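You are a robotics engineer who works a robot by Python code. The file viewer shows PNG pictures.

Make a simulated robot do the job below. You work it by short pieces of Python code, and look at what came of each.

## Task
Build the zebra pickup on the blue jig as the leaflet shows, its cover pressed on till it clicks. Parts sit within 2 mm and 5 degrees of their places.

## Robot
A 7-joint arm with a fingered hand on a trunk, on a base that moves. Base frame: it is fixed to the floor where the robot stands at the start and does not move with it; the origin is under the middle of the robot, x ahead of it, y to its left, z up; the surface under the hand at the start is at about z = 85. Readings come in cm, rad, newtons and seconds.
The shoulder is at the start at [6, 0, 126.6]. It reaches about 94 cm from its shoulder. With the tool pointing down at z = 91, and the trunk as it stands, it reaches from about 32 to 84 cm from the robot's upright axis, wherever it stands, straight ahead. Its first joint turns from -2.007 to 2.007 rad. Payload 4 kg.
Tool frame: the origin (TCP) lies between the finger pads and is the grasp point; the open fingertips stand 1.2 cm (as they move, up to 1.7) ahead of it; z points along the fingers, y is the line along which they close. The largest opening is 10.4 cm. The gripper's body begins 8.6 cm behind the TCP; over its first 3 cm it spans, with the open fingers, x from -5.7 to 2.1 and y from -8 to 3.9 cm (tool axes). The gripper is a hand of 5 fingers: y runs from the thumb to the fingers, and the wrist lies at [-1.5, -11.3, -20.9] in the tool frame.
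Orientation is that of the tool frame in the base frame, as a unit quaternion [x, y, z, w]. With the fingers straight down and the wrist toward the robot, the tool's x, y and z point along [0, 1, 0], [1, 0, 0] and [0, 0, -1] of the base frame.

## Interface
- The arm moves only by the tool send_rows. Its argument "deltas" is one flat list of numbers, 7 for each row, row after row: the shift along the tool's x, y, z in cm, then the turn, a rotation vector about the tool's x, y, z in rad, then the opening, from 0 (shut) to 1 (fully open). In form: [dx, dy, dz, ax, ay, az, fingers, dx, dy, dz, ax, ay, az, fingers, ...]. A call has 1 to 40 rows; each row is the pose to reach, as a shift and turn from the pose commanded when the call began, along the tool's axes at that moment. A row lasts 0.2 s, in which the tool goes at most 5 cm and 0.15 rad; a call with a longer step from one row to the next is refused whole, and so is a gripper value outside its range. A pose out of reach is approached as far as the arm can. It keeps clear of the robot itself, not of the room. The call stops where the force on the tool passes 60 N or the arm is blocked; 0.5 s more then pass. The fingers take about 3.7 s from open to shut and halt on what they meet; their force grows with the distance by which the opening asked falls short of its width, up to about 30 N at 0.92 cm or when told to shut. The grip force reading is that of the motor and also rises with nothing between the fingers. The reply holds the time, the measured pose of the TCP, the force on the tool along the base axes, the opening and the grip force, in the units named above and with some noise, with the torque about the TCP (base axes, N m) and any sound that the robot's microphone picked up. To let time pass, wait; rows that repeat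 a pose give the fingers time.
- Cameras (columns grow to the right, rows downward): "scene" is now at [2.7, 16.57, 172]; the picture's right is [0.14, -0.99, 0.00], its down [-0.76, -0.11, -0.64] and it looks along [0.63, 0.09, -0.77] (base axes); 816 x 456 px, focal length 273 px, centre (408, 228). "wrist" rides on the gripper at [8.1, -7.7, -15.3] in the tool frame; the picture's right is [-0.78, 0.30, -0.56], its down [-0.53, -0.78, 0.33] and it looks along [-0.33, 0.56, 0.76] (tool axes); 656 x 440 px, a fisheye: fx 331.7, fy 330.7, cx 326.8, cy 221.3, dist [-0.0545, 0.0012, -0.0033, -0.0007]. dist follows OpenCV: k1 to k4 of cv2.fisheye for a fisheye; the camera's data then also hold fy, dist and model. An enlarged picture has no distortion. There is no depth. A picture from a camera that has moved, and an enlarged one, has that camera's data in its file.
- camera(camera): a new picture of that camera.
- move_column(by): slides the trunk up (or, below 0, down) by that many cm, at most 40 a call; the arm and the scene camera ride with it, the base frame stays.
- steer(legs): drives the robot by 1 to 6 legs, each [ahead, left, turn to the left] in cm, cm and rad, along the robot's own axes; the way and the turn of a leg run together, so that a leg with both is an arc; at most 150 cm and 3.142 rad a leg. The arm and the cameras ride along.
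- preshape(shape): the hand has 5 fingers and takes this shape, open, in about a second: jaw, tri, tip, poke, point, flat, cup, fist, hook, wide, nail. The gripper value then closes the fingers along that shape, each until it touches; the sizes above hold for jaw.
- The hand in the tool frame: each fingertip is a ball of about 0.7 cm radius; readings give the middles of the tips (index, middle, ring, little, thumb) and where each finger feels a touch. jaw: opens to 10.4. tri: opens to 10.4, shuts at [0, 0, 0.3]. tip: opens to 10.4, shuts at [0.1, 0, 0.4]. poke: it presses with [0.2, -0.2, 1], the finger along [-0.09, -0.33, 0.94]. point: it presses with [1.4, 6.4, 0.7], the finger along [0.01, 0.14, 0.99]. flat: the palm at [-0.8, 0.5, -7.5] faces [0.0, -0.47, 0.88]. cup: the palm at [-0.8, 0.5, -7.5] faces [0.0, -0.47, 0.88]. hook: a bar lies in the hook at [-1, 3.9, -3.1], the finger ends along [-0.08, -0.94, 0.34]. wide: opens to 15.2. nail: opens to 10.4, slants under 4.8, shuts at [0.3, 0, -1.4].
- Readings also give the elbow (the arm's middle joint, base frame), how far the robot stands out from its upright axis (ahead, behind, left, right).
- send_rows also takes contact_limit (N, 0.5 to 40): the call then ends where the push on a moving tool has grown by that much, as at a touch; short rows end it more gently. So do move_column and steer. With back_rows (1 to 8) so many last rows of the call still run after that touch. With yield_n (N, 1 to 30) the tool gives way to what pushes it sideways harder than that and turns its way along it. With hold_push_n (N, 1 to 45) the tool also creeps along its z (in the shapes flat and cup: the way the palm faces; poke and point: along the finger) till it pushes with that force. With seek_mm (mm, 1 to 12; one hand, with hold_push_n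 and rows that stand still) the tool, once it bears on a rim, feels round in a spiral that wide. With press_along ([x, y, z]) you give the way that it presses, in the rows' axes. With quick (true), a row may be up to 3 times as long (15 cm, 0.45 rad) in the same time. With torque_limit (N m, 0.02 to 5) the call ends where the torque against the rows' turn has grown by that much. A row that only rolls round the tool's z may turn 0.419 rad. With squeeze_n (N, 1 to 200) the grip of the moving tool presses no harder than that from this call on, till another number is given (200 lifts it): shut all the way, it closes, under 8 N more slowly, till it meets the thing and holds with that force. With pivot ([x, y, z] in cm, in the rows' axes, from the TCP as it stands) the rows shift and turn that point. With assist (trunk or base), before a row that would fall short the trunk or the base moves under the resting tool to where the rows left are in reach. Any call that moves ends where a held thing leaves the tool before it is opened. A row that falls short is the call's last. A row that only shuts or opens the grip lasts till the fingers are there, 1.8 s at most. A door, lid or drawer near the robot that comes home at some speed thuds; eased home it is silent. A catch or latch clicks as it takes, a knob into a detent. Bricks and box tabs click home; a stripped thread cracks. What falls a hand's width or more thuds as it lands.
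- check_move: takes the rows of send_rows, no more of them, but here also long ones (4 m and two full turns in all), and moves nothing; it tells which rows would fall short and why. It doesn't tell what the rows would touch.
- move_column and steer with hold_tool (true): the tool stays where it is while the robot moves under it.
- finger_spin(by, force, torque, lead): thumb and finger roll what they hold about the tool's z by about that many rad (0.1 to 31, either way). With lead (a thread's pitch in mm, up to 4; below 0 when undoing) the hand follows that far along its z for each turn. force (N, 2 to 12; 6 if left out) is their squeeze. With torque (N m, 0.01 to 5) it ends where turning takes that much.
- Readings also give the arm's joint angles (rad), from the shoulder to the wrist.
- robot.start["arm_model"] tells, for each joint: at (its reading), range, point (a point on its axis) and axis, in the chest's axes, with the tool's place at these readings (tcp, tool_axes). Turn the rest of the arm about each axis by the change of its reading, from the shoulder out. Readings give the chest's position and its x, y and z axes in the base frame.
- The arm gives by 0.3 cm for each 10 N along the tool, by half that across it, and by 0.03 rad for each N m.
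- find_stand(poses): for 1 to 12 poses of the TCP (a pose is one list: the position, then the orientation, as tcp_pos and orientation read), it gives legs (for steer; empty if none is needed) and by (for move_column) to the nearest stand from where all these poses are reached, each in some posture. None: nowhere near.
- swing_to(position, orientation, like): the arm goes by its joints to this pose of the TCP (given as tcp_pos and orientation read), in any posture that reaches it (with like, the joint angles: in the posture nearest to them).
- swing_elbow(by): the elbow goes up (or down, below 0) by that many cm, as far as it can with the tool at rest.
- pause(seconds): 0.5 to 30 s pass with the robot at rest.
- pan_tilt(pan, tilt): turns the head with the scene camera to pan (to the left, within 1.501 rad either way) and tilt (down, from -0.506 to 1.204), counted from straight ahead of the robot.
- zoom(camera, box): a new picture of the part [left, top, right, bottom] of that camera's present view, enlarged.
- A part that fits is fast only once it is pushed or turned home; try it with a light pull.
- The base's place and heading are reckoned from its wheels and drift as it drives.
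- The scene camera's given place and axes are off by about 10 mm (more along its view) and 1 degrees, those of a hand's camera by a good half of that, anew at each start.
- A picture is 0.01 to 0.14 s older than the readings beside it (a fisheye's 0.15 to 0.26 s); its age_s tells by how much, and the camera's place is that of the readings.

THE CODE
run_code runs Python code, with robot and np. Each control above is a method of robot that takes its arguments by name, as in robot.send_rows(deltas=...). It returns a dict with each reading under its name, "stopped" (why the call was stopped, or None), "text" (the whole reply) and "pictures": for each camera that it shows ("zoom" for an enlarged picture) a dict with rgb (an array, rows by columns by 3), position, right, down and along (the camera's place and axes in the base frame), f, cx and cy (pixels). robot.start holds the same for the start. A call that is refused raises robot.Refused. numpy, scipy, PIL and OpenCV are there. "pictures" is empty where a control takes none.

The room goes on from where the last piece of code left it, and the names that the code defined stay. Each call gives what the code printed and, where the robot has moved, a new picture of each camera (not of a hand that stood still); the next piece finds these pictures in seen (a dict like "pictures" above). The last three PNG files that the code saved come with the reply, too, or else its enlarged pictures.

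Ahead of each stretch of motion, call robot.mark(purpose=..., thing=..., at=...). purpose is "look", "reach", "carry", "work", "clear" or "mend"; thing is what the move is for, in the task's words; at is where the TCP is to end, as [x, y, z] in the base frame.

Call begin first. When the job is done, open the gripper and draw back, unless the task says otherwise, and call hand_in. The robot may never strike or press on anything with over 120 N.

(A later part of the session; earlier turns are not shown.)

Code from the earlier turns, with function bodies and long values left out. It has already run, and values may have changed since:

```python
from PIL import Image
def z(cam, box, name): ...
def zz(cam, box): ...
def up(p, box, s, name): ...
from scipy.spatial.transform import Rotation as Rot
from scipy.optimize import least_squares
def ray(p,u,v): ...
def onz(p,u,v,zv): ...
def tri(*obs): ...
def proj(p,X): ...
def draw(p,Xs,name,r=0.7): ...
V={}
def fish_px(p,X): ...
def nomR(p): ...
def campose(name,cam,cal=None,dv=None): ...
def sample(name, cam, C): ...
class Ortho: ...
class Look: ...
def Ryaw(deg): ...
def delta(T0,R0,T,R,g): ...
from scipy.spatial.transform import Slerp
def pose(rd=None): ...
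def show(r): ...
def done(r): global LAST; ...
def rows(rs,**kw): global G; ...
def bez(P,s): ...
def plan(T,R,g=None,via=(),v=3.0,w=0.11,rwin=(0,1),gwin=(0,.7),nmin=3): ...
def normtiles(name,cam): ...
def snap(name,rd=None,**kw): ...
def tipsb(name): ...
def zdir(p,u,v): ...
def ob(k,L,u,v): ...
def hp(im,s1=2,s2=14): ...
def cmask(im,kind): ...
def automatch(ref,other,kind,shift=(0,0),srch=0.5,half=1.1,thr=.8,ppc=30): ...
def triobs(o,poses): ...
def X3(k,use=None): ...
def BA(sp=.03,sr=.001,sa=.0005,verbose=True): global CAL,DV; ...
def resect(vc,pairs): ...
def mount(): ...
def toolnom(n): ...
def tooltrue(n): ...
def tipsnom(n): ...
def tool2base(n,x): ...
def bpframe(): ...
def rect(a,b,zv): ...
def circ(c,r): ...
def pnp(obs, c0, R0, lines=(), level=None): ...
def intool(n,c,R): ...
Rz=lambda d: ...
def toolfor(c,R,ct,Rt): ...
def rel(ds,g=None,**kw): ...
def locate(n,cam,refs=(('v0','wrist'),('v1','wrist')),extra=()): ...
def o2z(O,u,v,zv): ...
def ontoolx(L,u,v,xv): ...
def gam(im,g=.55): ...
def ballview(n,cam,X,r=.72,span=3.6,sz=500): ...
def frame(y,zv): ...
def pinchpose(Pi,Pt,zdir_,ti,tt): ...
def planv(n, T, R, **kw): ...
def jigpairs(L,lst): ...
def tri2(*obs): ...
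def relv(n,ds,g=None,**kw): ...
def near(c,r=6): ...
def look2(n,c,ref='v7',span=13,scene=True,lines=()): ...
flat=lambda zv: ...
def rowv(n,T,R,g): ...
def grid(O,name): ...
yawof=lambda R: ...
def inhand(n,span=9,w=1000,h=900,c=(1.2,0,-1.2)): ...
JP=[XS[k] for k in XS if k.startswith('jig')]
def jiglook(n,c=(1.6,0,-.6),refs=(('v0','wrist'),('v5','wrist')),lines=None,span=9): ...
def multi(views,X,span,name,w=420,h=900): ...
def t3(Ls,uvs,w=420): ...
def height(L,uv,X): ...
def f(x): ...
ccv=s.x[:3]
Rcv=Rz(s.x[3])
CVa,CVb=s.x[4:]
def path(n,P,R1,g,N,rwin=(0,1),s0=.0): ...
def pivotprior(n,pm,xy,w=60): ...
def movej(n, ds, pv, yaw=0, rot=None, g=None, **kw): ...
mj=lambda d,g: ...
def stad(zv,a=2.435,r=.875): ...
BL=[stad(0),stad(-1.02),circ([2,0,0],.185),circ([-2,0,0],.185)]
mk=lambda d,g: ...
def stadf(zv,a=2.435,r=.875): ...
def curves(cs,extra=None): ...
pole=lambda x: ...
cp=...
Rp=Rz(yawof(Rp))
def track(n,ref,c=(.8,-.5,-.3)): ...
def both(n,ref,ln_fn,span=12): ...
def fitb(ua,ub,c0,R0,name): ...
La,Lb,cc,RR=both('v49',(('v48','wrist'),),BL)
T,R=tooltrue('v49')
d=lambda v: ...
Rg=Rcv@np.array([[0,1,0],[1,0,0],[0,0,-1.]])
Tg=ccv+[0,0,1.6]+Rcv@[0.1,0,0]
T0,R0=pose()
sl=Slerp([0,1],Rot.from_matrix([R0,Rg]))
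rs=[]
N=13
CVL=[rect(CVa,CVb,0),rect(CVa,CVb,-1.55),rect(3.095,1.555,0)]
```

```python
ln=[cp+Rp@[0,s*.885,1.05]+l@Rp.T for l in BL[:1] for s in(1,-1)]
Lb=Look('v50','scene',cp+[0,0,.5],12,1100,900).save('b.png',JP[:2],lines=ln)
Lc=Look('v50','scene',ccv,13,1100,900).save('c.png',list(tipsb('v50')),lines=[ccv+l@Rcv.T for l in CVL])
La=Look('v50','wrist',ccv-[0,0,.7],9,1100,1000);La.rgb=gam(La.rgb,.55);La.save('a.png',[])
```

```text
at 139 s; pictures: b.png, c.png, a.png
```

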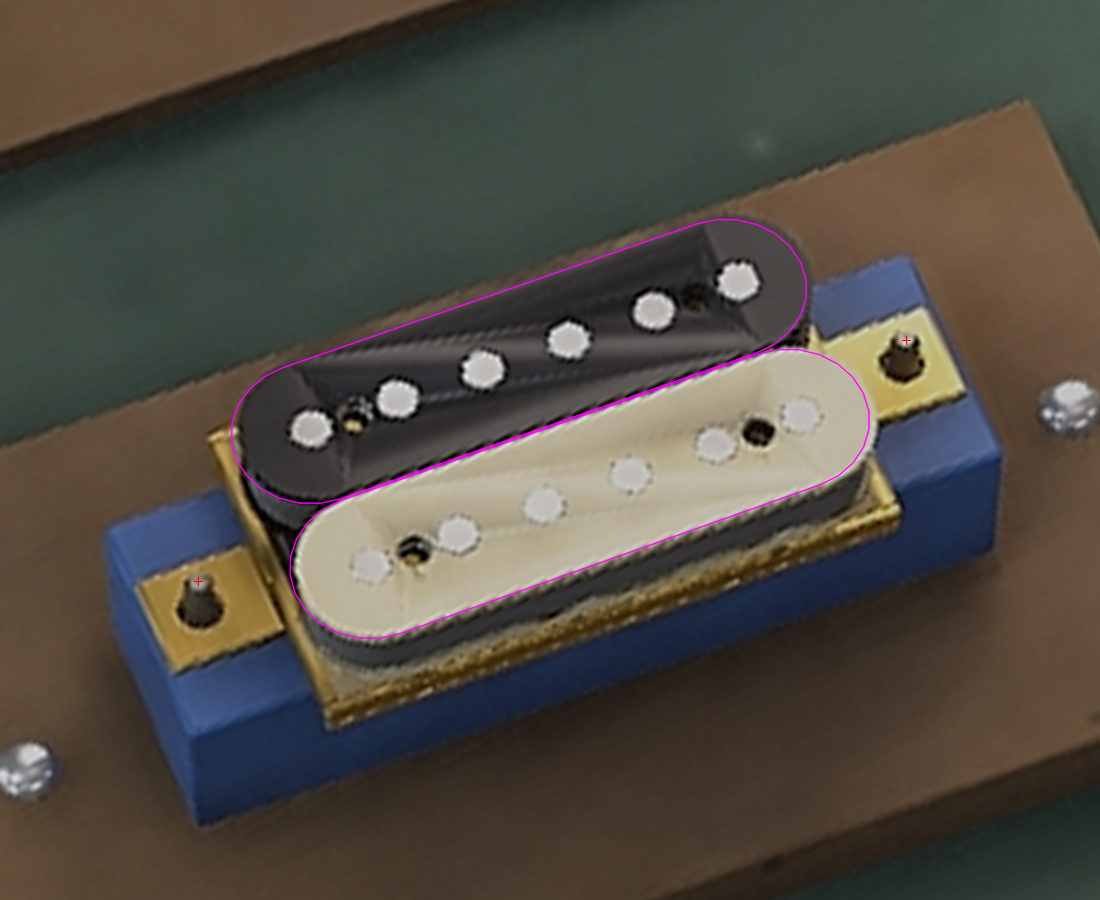

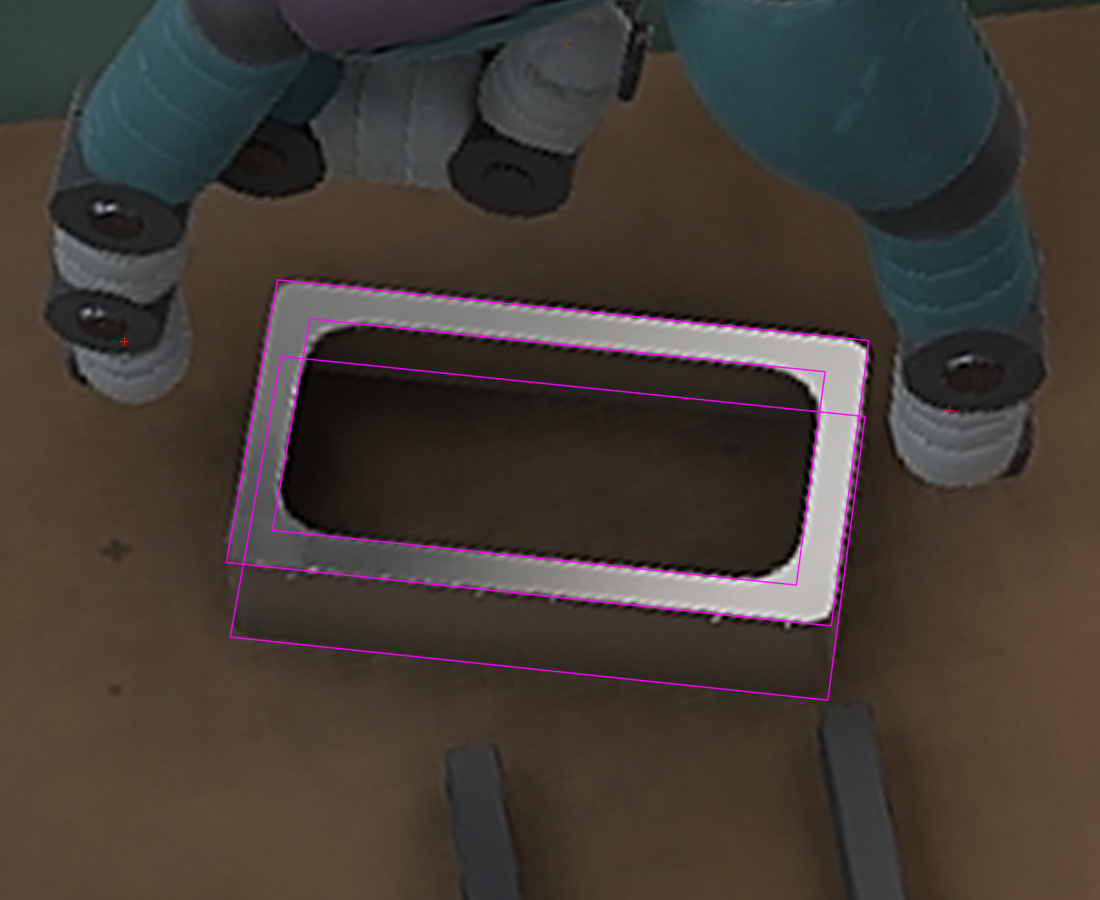

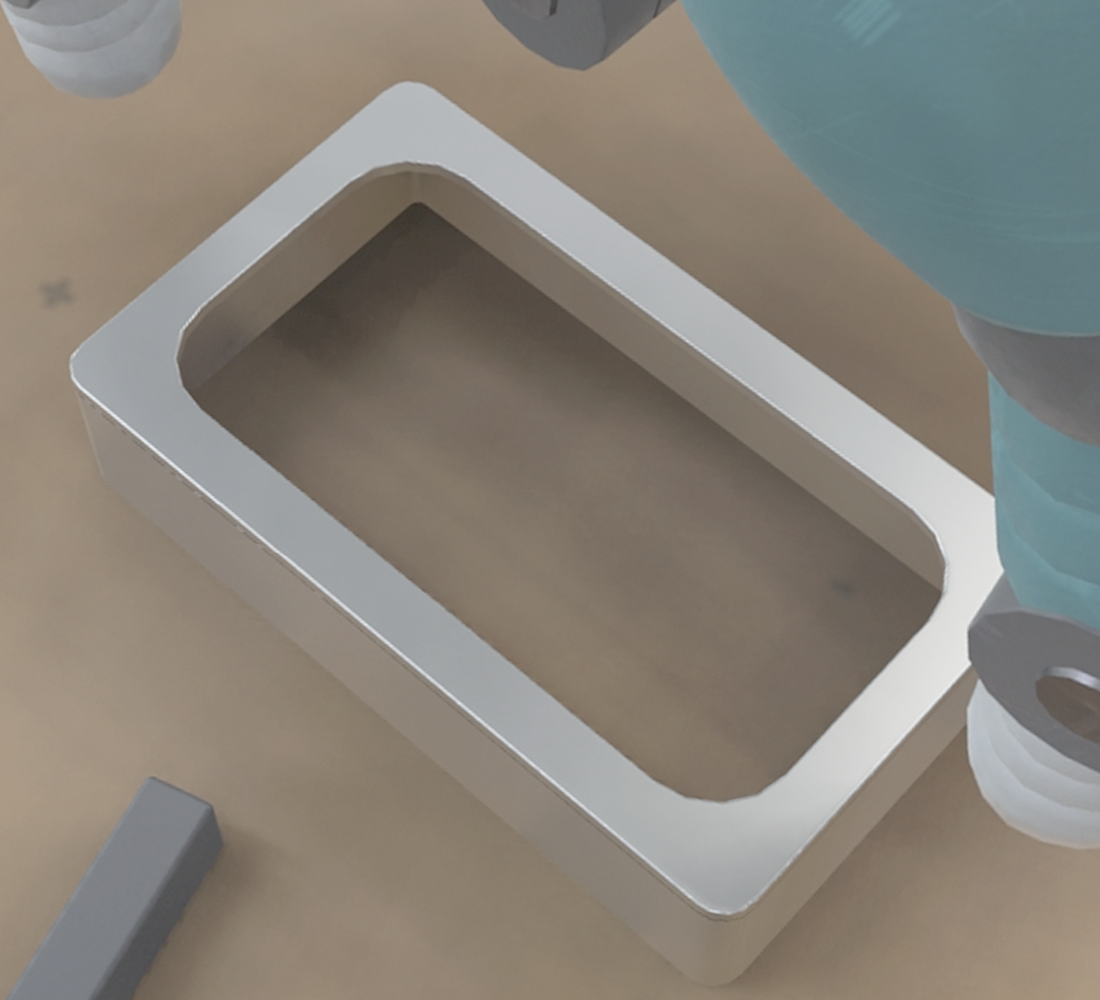

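```python
Look('v0','scene',np.array([77,-10,95.]),52,1400,1000).save('a.png',[])
Look('v43','wrist',np.array([75,-5,91.]),34,1300,1000).save('b.png',[])
```

```text
at 139 s; pictures: a.png, b.png
```

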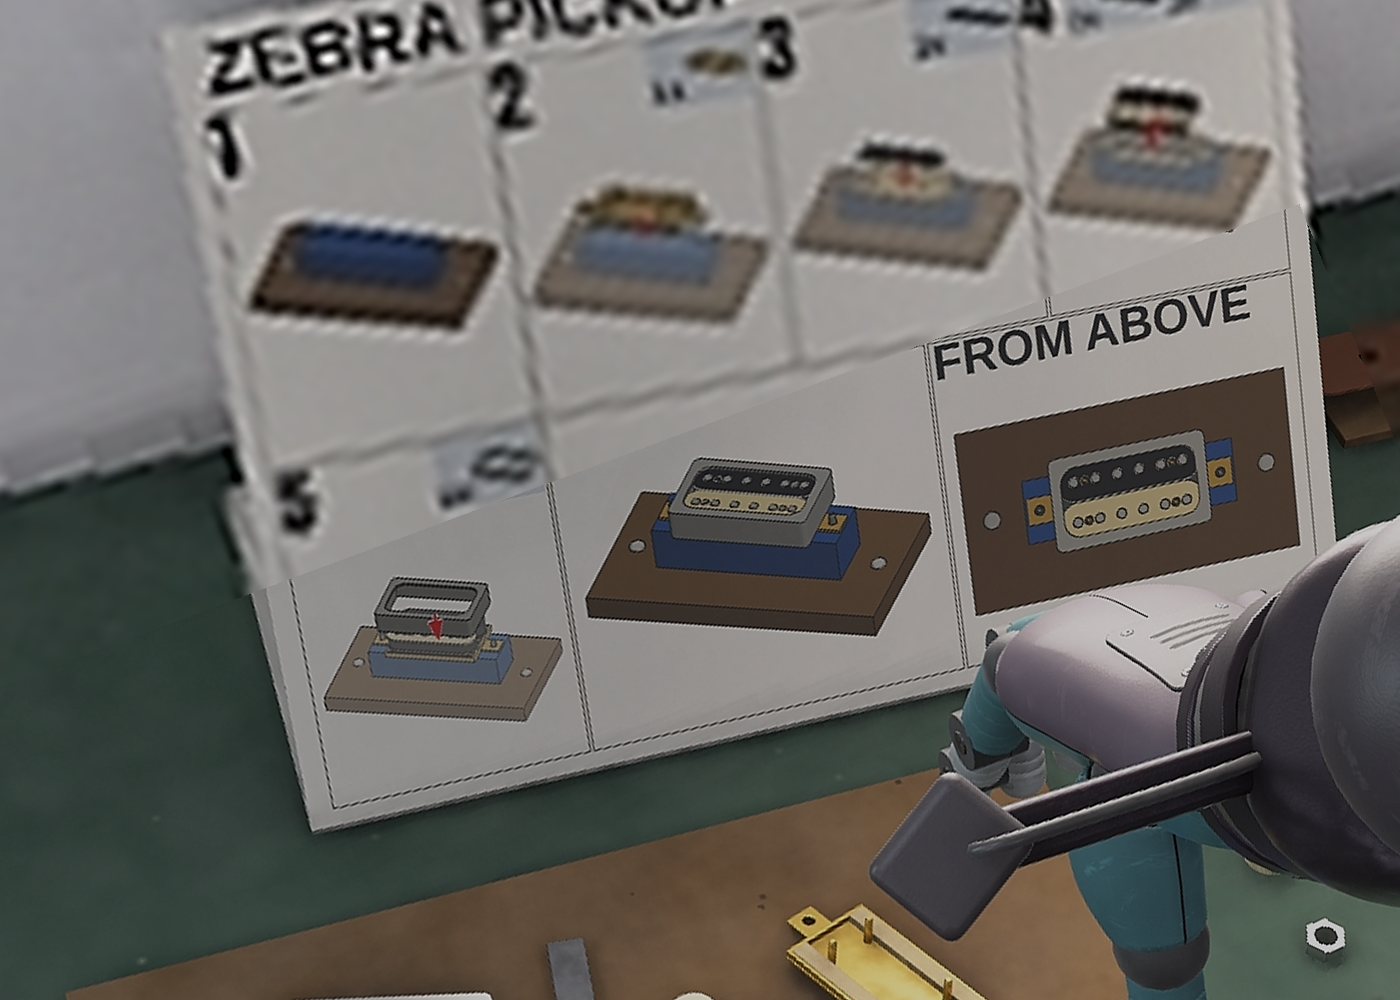

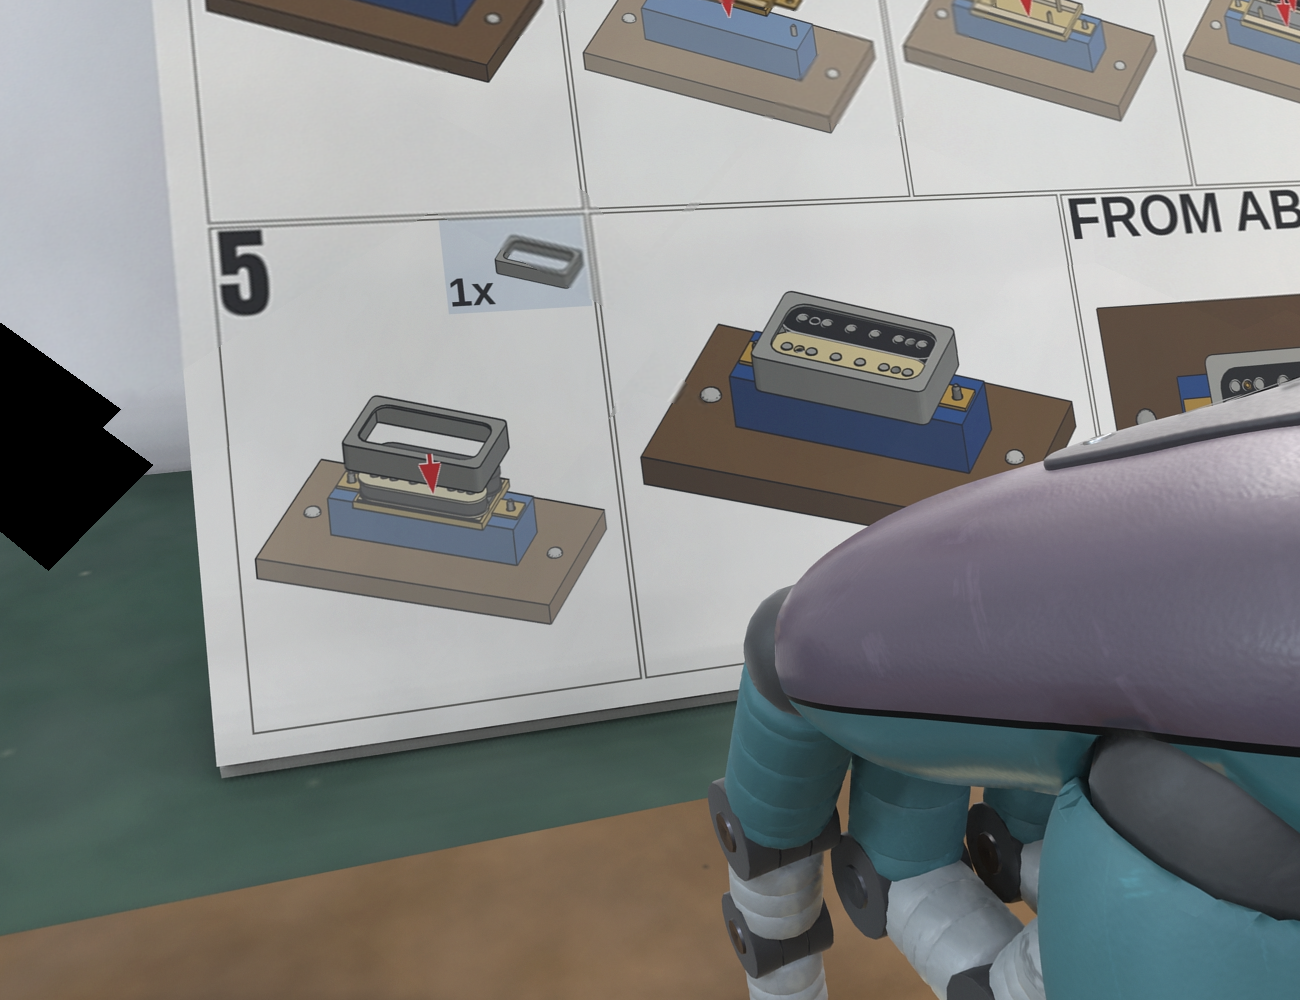

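```python
z=robot.zoom(camera='scene',box=[478,152,612,227])
Image.fromarray(z['pictures']['zoom']['rgb']).resize((1428,798),Image.LANCZOS).save('a.png')
```

```text
at 139 s; pictures: a.png
```

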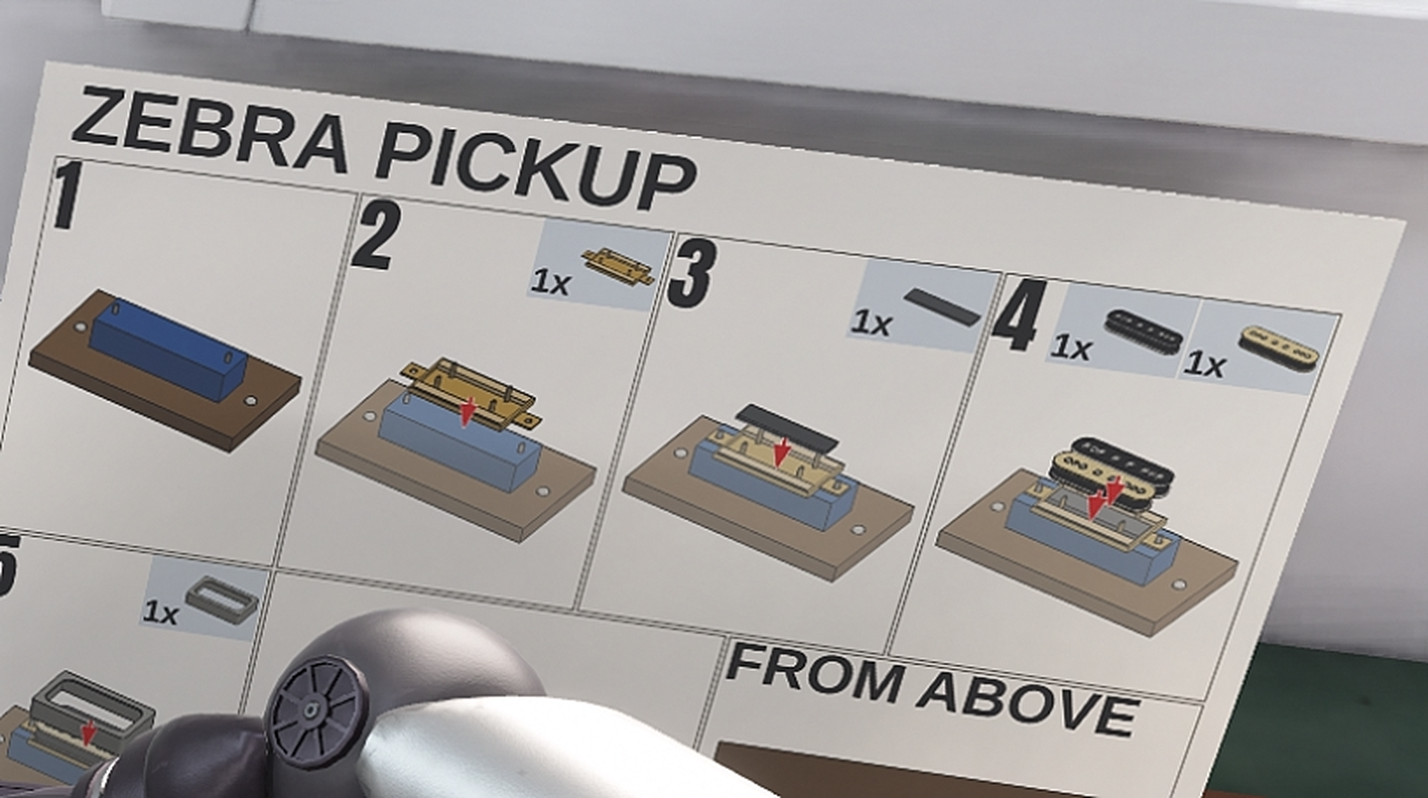

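```python
d=Rcv@np.array([-0.26,0.08,0])
r=relv('v50',[d*.8+[0,0,-0.5],d+[0,0,-1.1],d+[0,0,-1.48],d+[0,0,-1.48],d+[0,0,-1.48]],contact_limit=3)
La,B=look2('v51',ccv,ref='v50',scene=True,lines=[ccv+l@Rcv.T for l in CVL])
print((tipsb('v51')-ccv)@Rcv,(tooltrue('v51')[0]-ccv)@Rcv)
Lc=Look('v51','scene',ccv,13,1100,900).save('c.png',list(tipsb('v51')),lines=[ccv+l@Rcv.T for l in CVL])
```

```text
stopped: None | t 139.8 tcp [62.98  6.68 87.27] rpy [ 0.34   0.051 72.978] F [0.7, -0.3, -0.8] tq [-0.07, 0.0, 0.01] open 8.29 ff 0.1
   mean force: [-0.35, -0.93, -0.6]
   fingertips: [[-0.01, 4.83, 0.47], [-0.95, -0.31, -4.67], [-2.49, -0.68, -5.68], [-3.7, -0.85, -6.19], [-0.02, -4.9, 0.32]]
   joint angles: [0.66, 1.691, 1.182, 1.192, -0.92, 0.757, -1.093]
   elbow: [33.26, -21.37, 122.16]
   joints allow a turn about the tool's z of: [3.84, -1.396]
   robot x, y, heading: [-0.45, -0.21, -0.001]
('v51', 'wrist') shift [ 0.01  -0.068 -0.084] rot [ 0.013  0.007 -0.091] n 138 med mrad 0.7754304807948433
('v51', 'scene') shift [-0.037 -0.063  0.015] rot [ 0.047 -0.023  0.031] n 197 med mrad 0.22592521062214843
[[ 4.877  0.119 -0.43 ]
 [-0.233 -0.881  4.728]
 [-0.59  -2.43   5.73 ]
 [-0.752 -3.644  6.232]
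 [-4.852  0.06  -0.233]] [0.05  0.102 0.063]
at 140 s; pictures: scene, wrist, a.png, b.png, c.png
```

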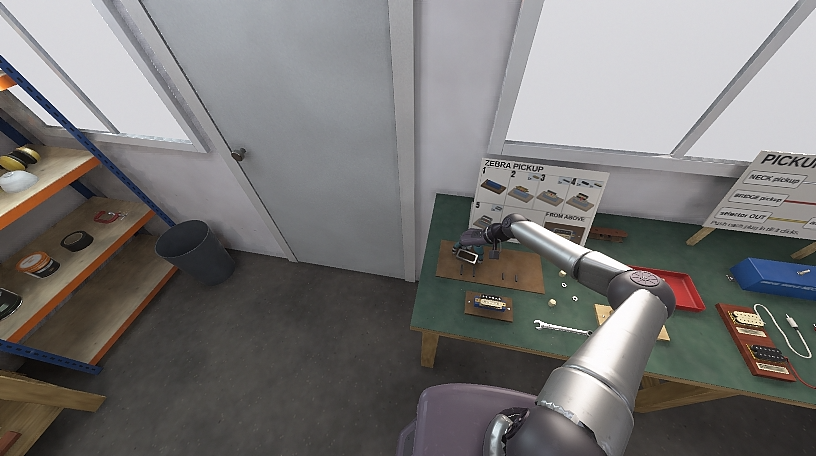

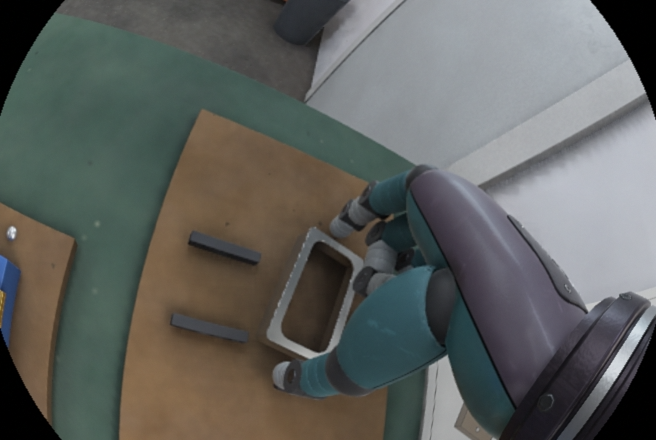

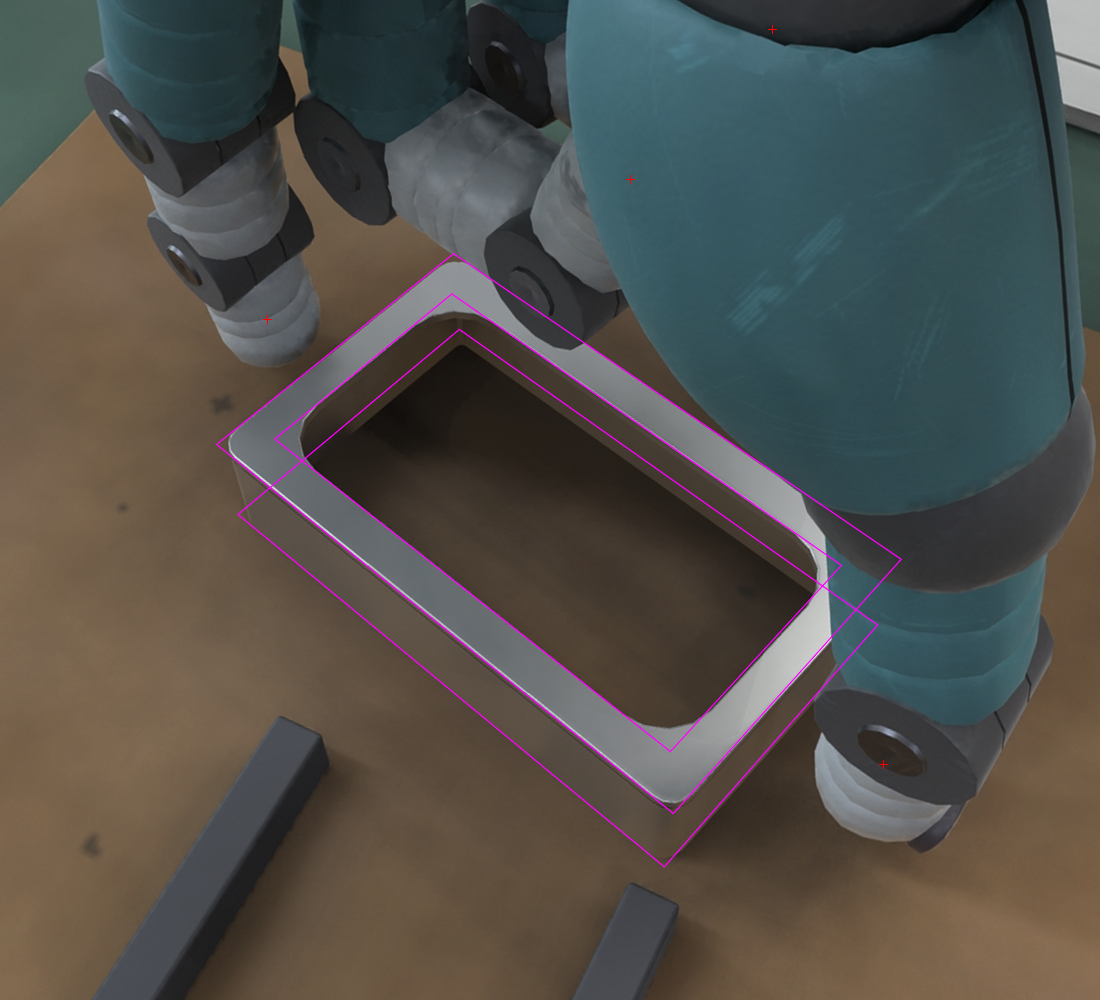

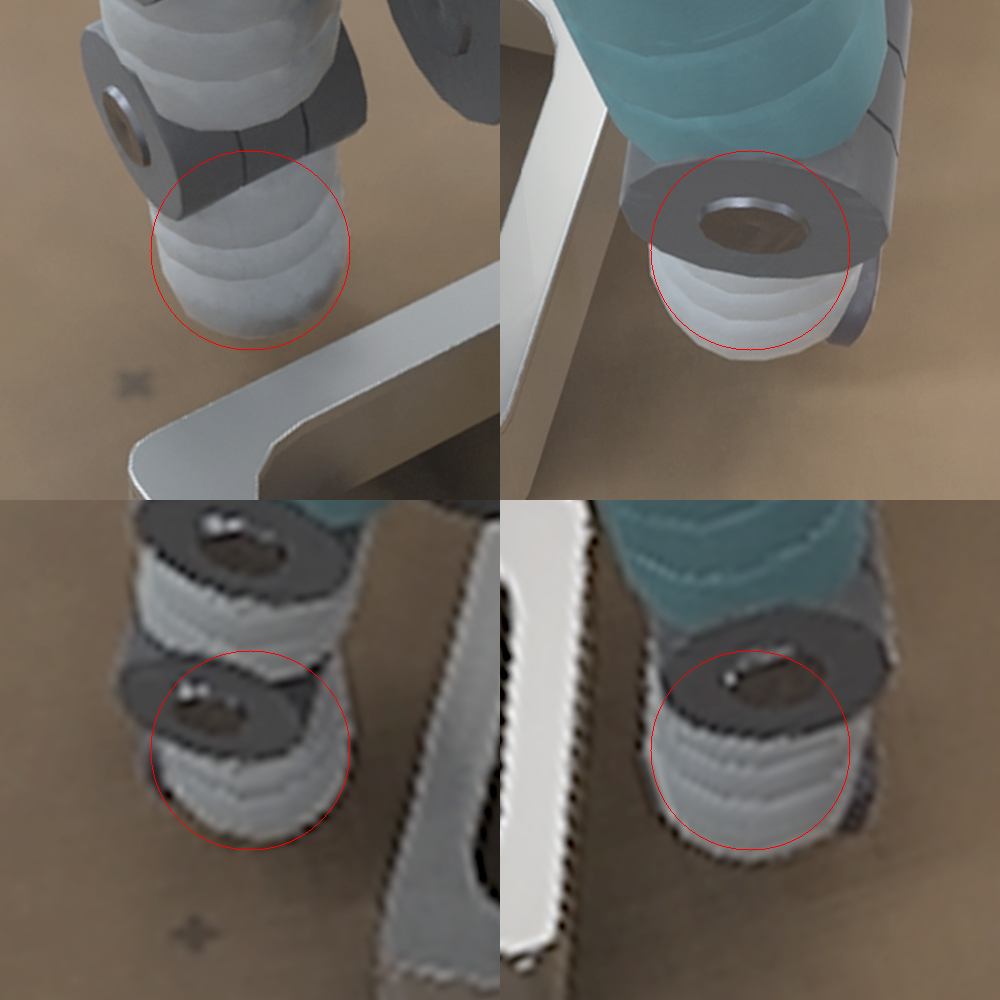

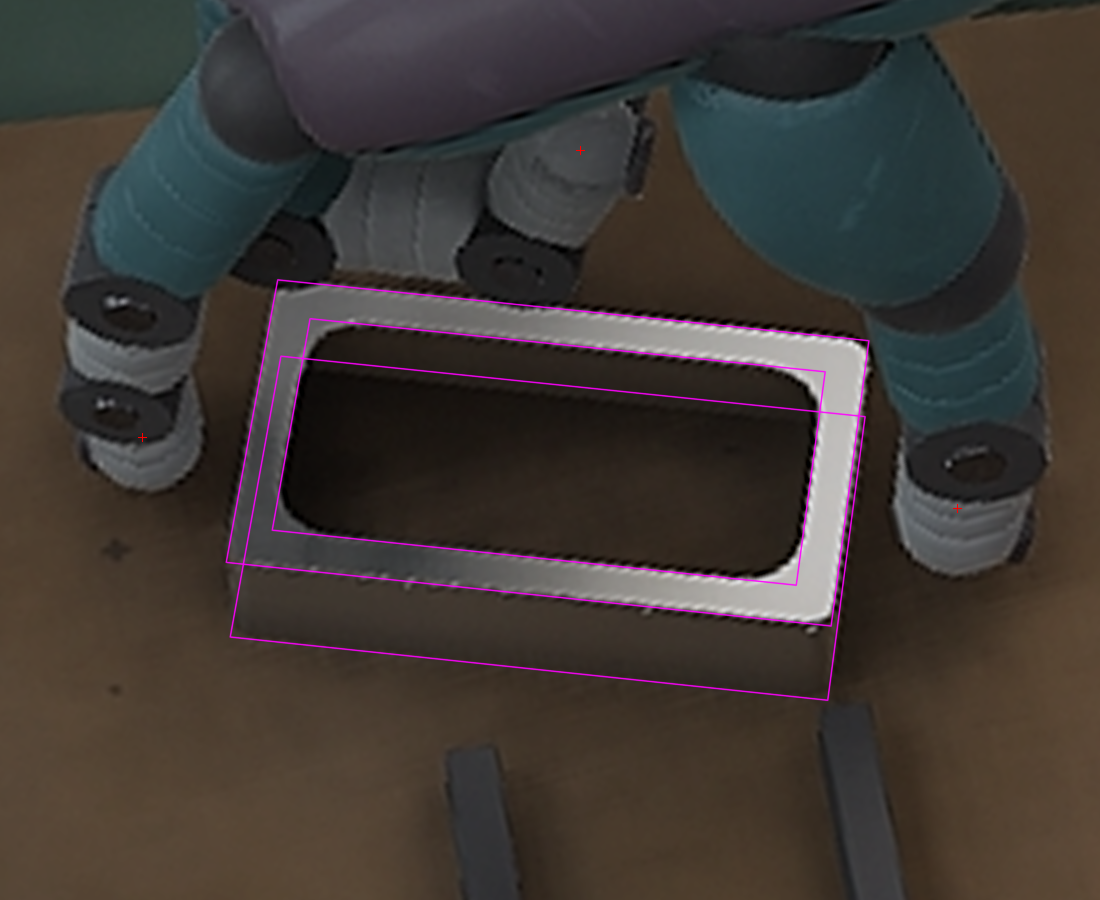

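```python
d=Rcv@np.array([-0.1,-0.07,0.04]);R=tooltrue('v51')[1];dd=list(R.T@d)
r=rows([dd+[0,0,0,.74],dd+[0,0,0,0.0],dd+[0,0,0,0.0]],squeeze_n=6)
La,B=look2('v52',ccv,ref='v51',scene=True,lines=[ccv+l@Rcv.T for l in CVL])
print((tipsb('v52')-ccv)@Rcv,(tooltrue('v52')[0]-ccv)@Rcv)
Lc=Look('v52','scene',ccv,13,1100,900).save('c.png',list(tipsb('v52')),lines=[ccv+l@Rcv.T for l in CVL])
```

```text
stopped: None | t 141.6 tcp [62.91  6.73 87.29] rpy [ 0.34   0.051 72.978] F [-0.1, 0.5, 0.2] tq [-0.01, -0.02, -0.02] open 6.68 ff 6.0
   mean force: [0.08, -0.18, -0.13]
   fingertips: [[0.2, 3.82, 0.41], [-0.94, -0.29, -5.41], [-2.48, -0.63, -6.18], [-3.56, -0.82, -6.75], [-0.02, -4.32, 0.37]]
   touch: [[0.12, 3.38, 0.36], -, -, -, [-0.08, -3.75, 0.25]]
   joint angles: [0.661, 1.691, 1.183, 1.189, -0.918, 0.761, -1.098]
   elbow: [33.26, -21.37, 122.16]
   joints allow a turn about the tool's z of: [3.84, -1.396]
   robot x, y, heading: [-0.45, -0.21, -0.001]
('v52', 'wrist') shift [-0.061 -0.018  0.02 ] rot [-0.08   0.063 -0.019] n 150 med mrad 0.5037118461536583
('v52', 'scene') shift [-0.018 -0.048  0.022] rot [ 0.038 -0.012  0.022] n 191 med mrad 0.22153035660536669
[[ 3.765  0.209 -0.341]
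 [-0.309 -0.983  5.494]
 [-0.637 -2.529  6.257]
 [-0.819 -3.613  6.822]
 [-4.373 -0.052 -0.26 ]] [-0.051 -0.013  0.088]
at 142 s; pictures: scene, wrist, a.png, b.png, c.png
```

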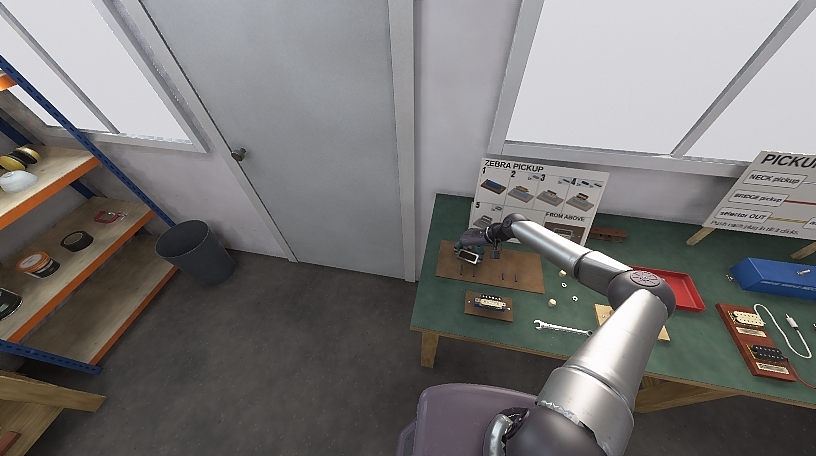

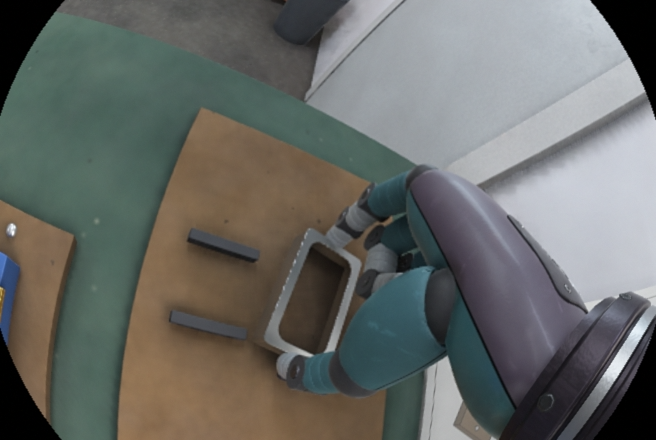

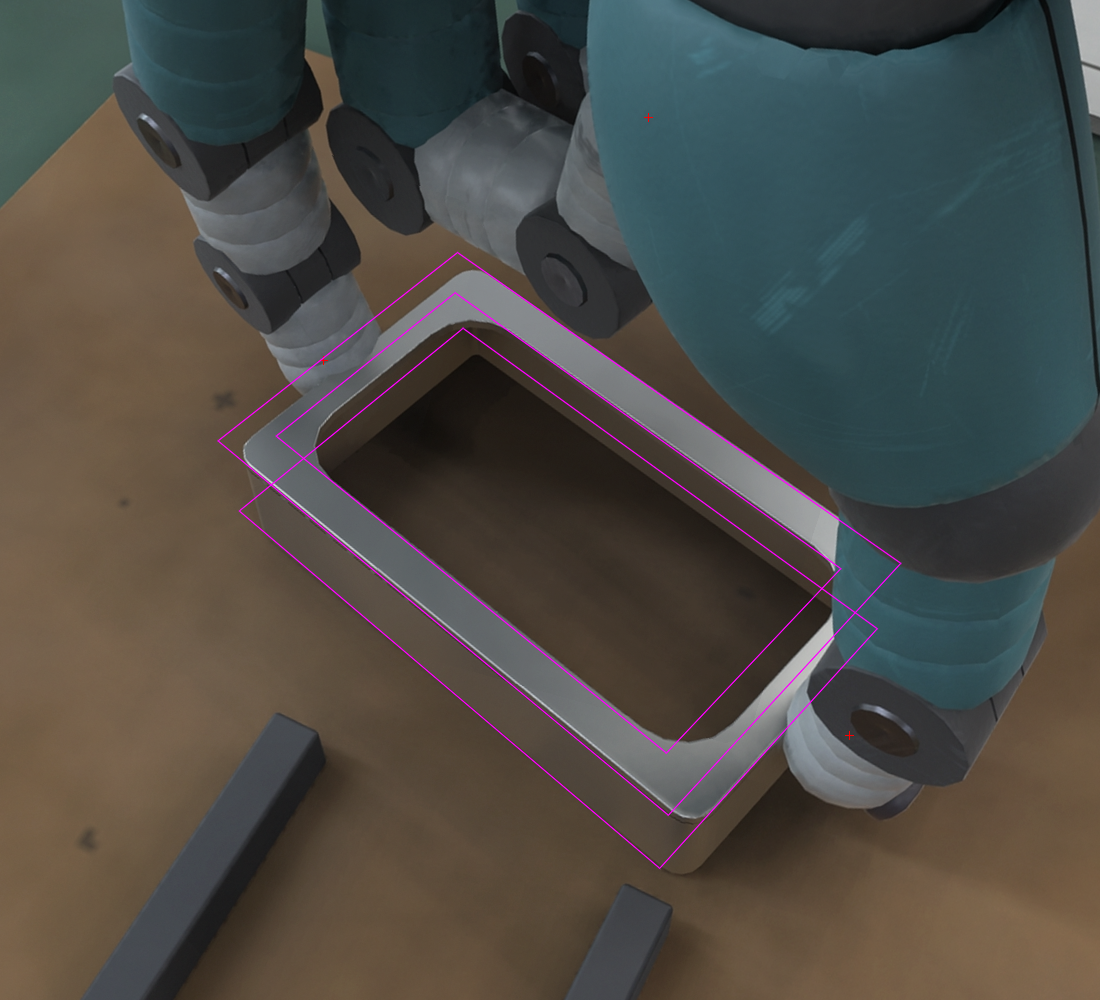

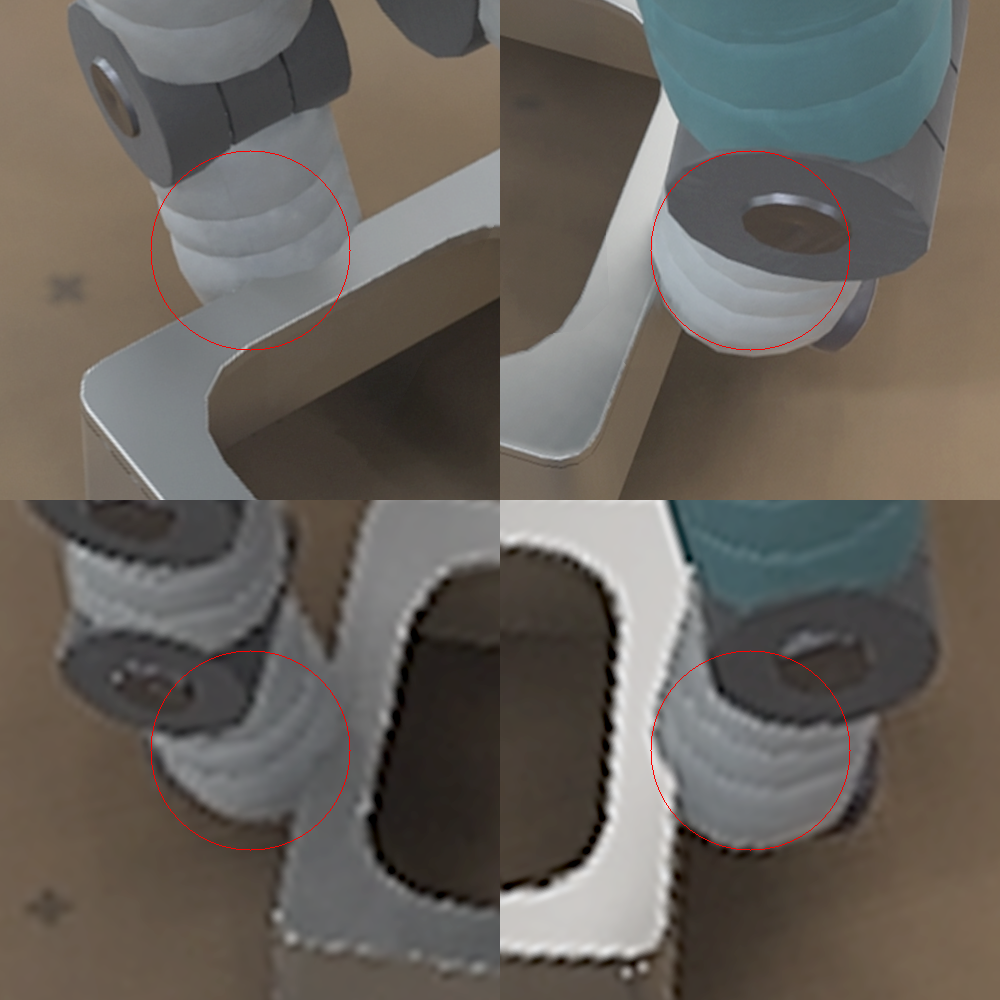

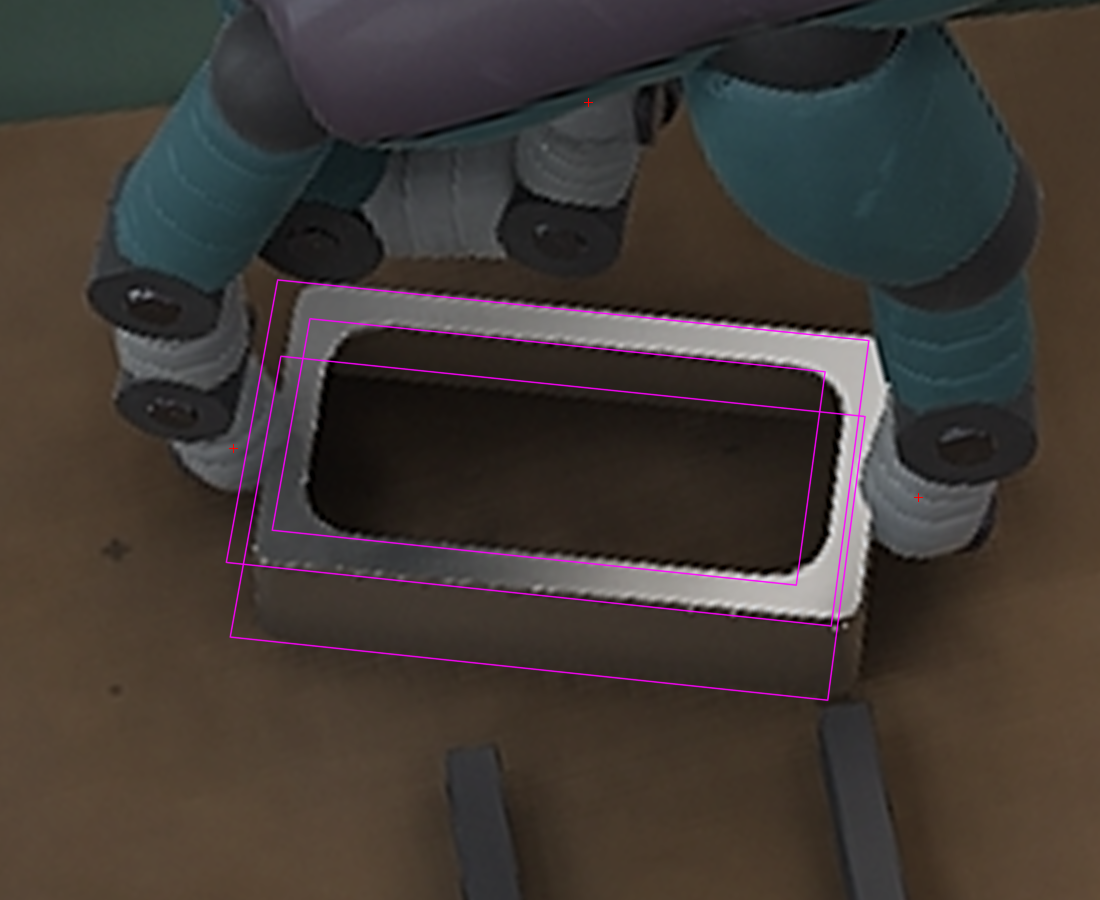

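```python
from scipy.ndimage import map_coordinates,gaussian_filter1d
def coverfit(Ls,c0,R0,level=None,wins=(22,8,5),free_dim=False):
    a,b,wa,wb=CVD
    E=[]
    for s in(1,-1):
        for t in np.linspace(-3.1,3.1,16): E.append(([t,s*b,0],[0,s,0],1))
        for t in np.linspace(-2.3,2.3,12): E.append(([t,s*wb,0],[0,-s,0],3))
        for t in np.linspace(-1.75,1.75,15):
            if abs(t)>.9: E.append(([s*a,t,0],[s,0,0],0))
        for t in np.linspace(-.8,.8,8): E.append(([s*wa,t,0],[-s,0,0],2))
    c,R=c0,R0
    for w in wins:
        ob=[]
        for L in Ls:
            g=np.log(L.rgb.astype(float).mean(2)+20)
            for P,nv,k in E:
                P=np.array(P,float);nv=np.array(nv,float);tv=np.cross(nv,[0,0,1.])
                p=L.px(c+R@P);q=L.px(c+R@(P+.1*tv));t=(q-p)/np.linalg.norm(q-p);nn=np.array([t[1],-t[0]])
                if nn@(L.px(c+R@(P+.1*nv))-p)<0: nn=-nn
                ss=np.arange(-w-4,w+4.01,.25)
                pr=np.mean([map_coordinates(g,(p+j*t+ss[:,None]*nn).T[::-1],order=1) for j in range(-6,7,2)],0)
                dg=gaussian_filter1d(pr,4,order=1)[16:-16];i=dg.argmin()
                if dg[i]<-.008 and 0<i<len(dg)-1: ob.append((L,P,tv,nv,k,p+ss[16+i]*nn))
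        def f(x):
            Rr=Rot.from_rotvec(x[3:6]).as_matrix()@R;cc=c+x[:3];r=[]
            for L,P,tv,nv,k,uv in ob:
                if free_dim: P=P+nv*x[6+k]
                p=L.px(cc+Rr@P);q=L.px(cc+Rr@(P+tv));n_=np.array([q[1]-p[1],p[0]-q[0]]);r.append((uv-p)@n_/np.linalg.norm(n_))
            if level: r+=level(cc,Rr)
            return np.array(r)
        s=least_squares(f,np.zeros(10 if free_dim else 6),loss='soft_l1',f_scale=1.0)
        c,R=c+s.x[:3],Rot.from_rotvec(s.x[3:6]).as_matrix()@R
    sd=np.sqrt(np.diag(np.linalg.pinv(s.jac.T@s.jac)))
    print('n',len(ob),'med res',np.median(np.abs(s.fun)).round(2),'sd',sd[:3],np.degrees(sd[3:6]),s.x[6:])
    return c,R
CVD=(CVa,CVb,3.095,1.555)
La=Look('v52','wrist',ccv,13,1100,1000);Lc=Look('v52','scene',ccv,13,1100,900)
c1,R1=coverfit([La,Lc],ccv+Rcv@[-.3,0,0],Rcv,free_dim=True)
print(c1,np.degrees(Rot.from_matrix(Rcv.T@R1).as_rotvec()),(tipsb('v52')[[0,4]]-c1)@R1)
La.save('a.png',[],lines=[c1+l@R1.T for l in CVL]);Lc.save('b.png',[],lines=[c1+l@R1.T for l in CVL])
```

```text
n 169 med res 0.78 sd [0.009 0.003 0.013] [0.283 0.341 0.117] [0.012 0.013 0.009 0.005]
[62.997  6.382 87.26 ] [ 1.134 -0.141  0.495] [[ 4.066  0.176 -0.408]
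 [-4.074 -0.013 -0.303]]
at 142 s; pictures: a.png, b.png
```

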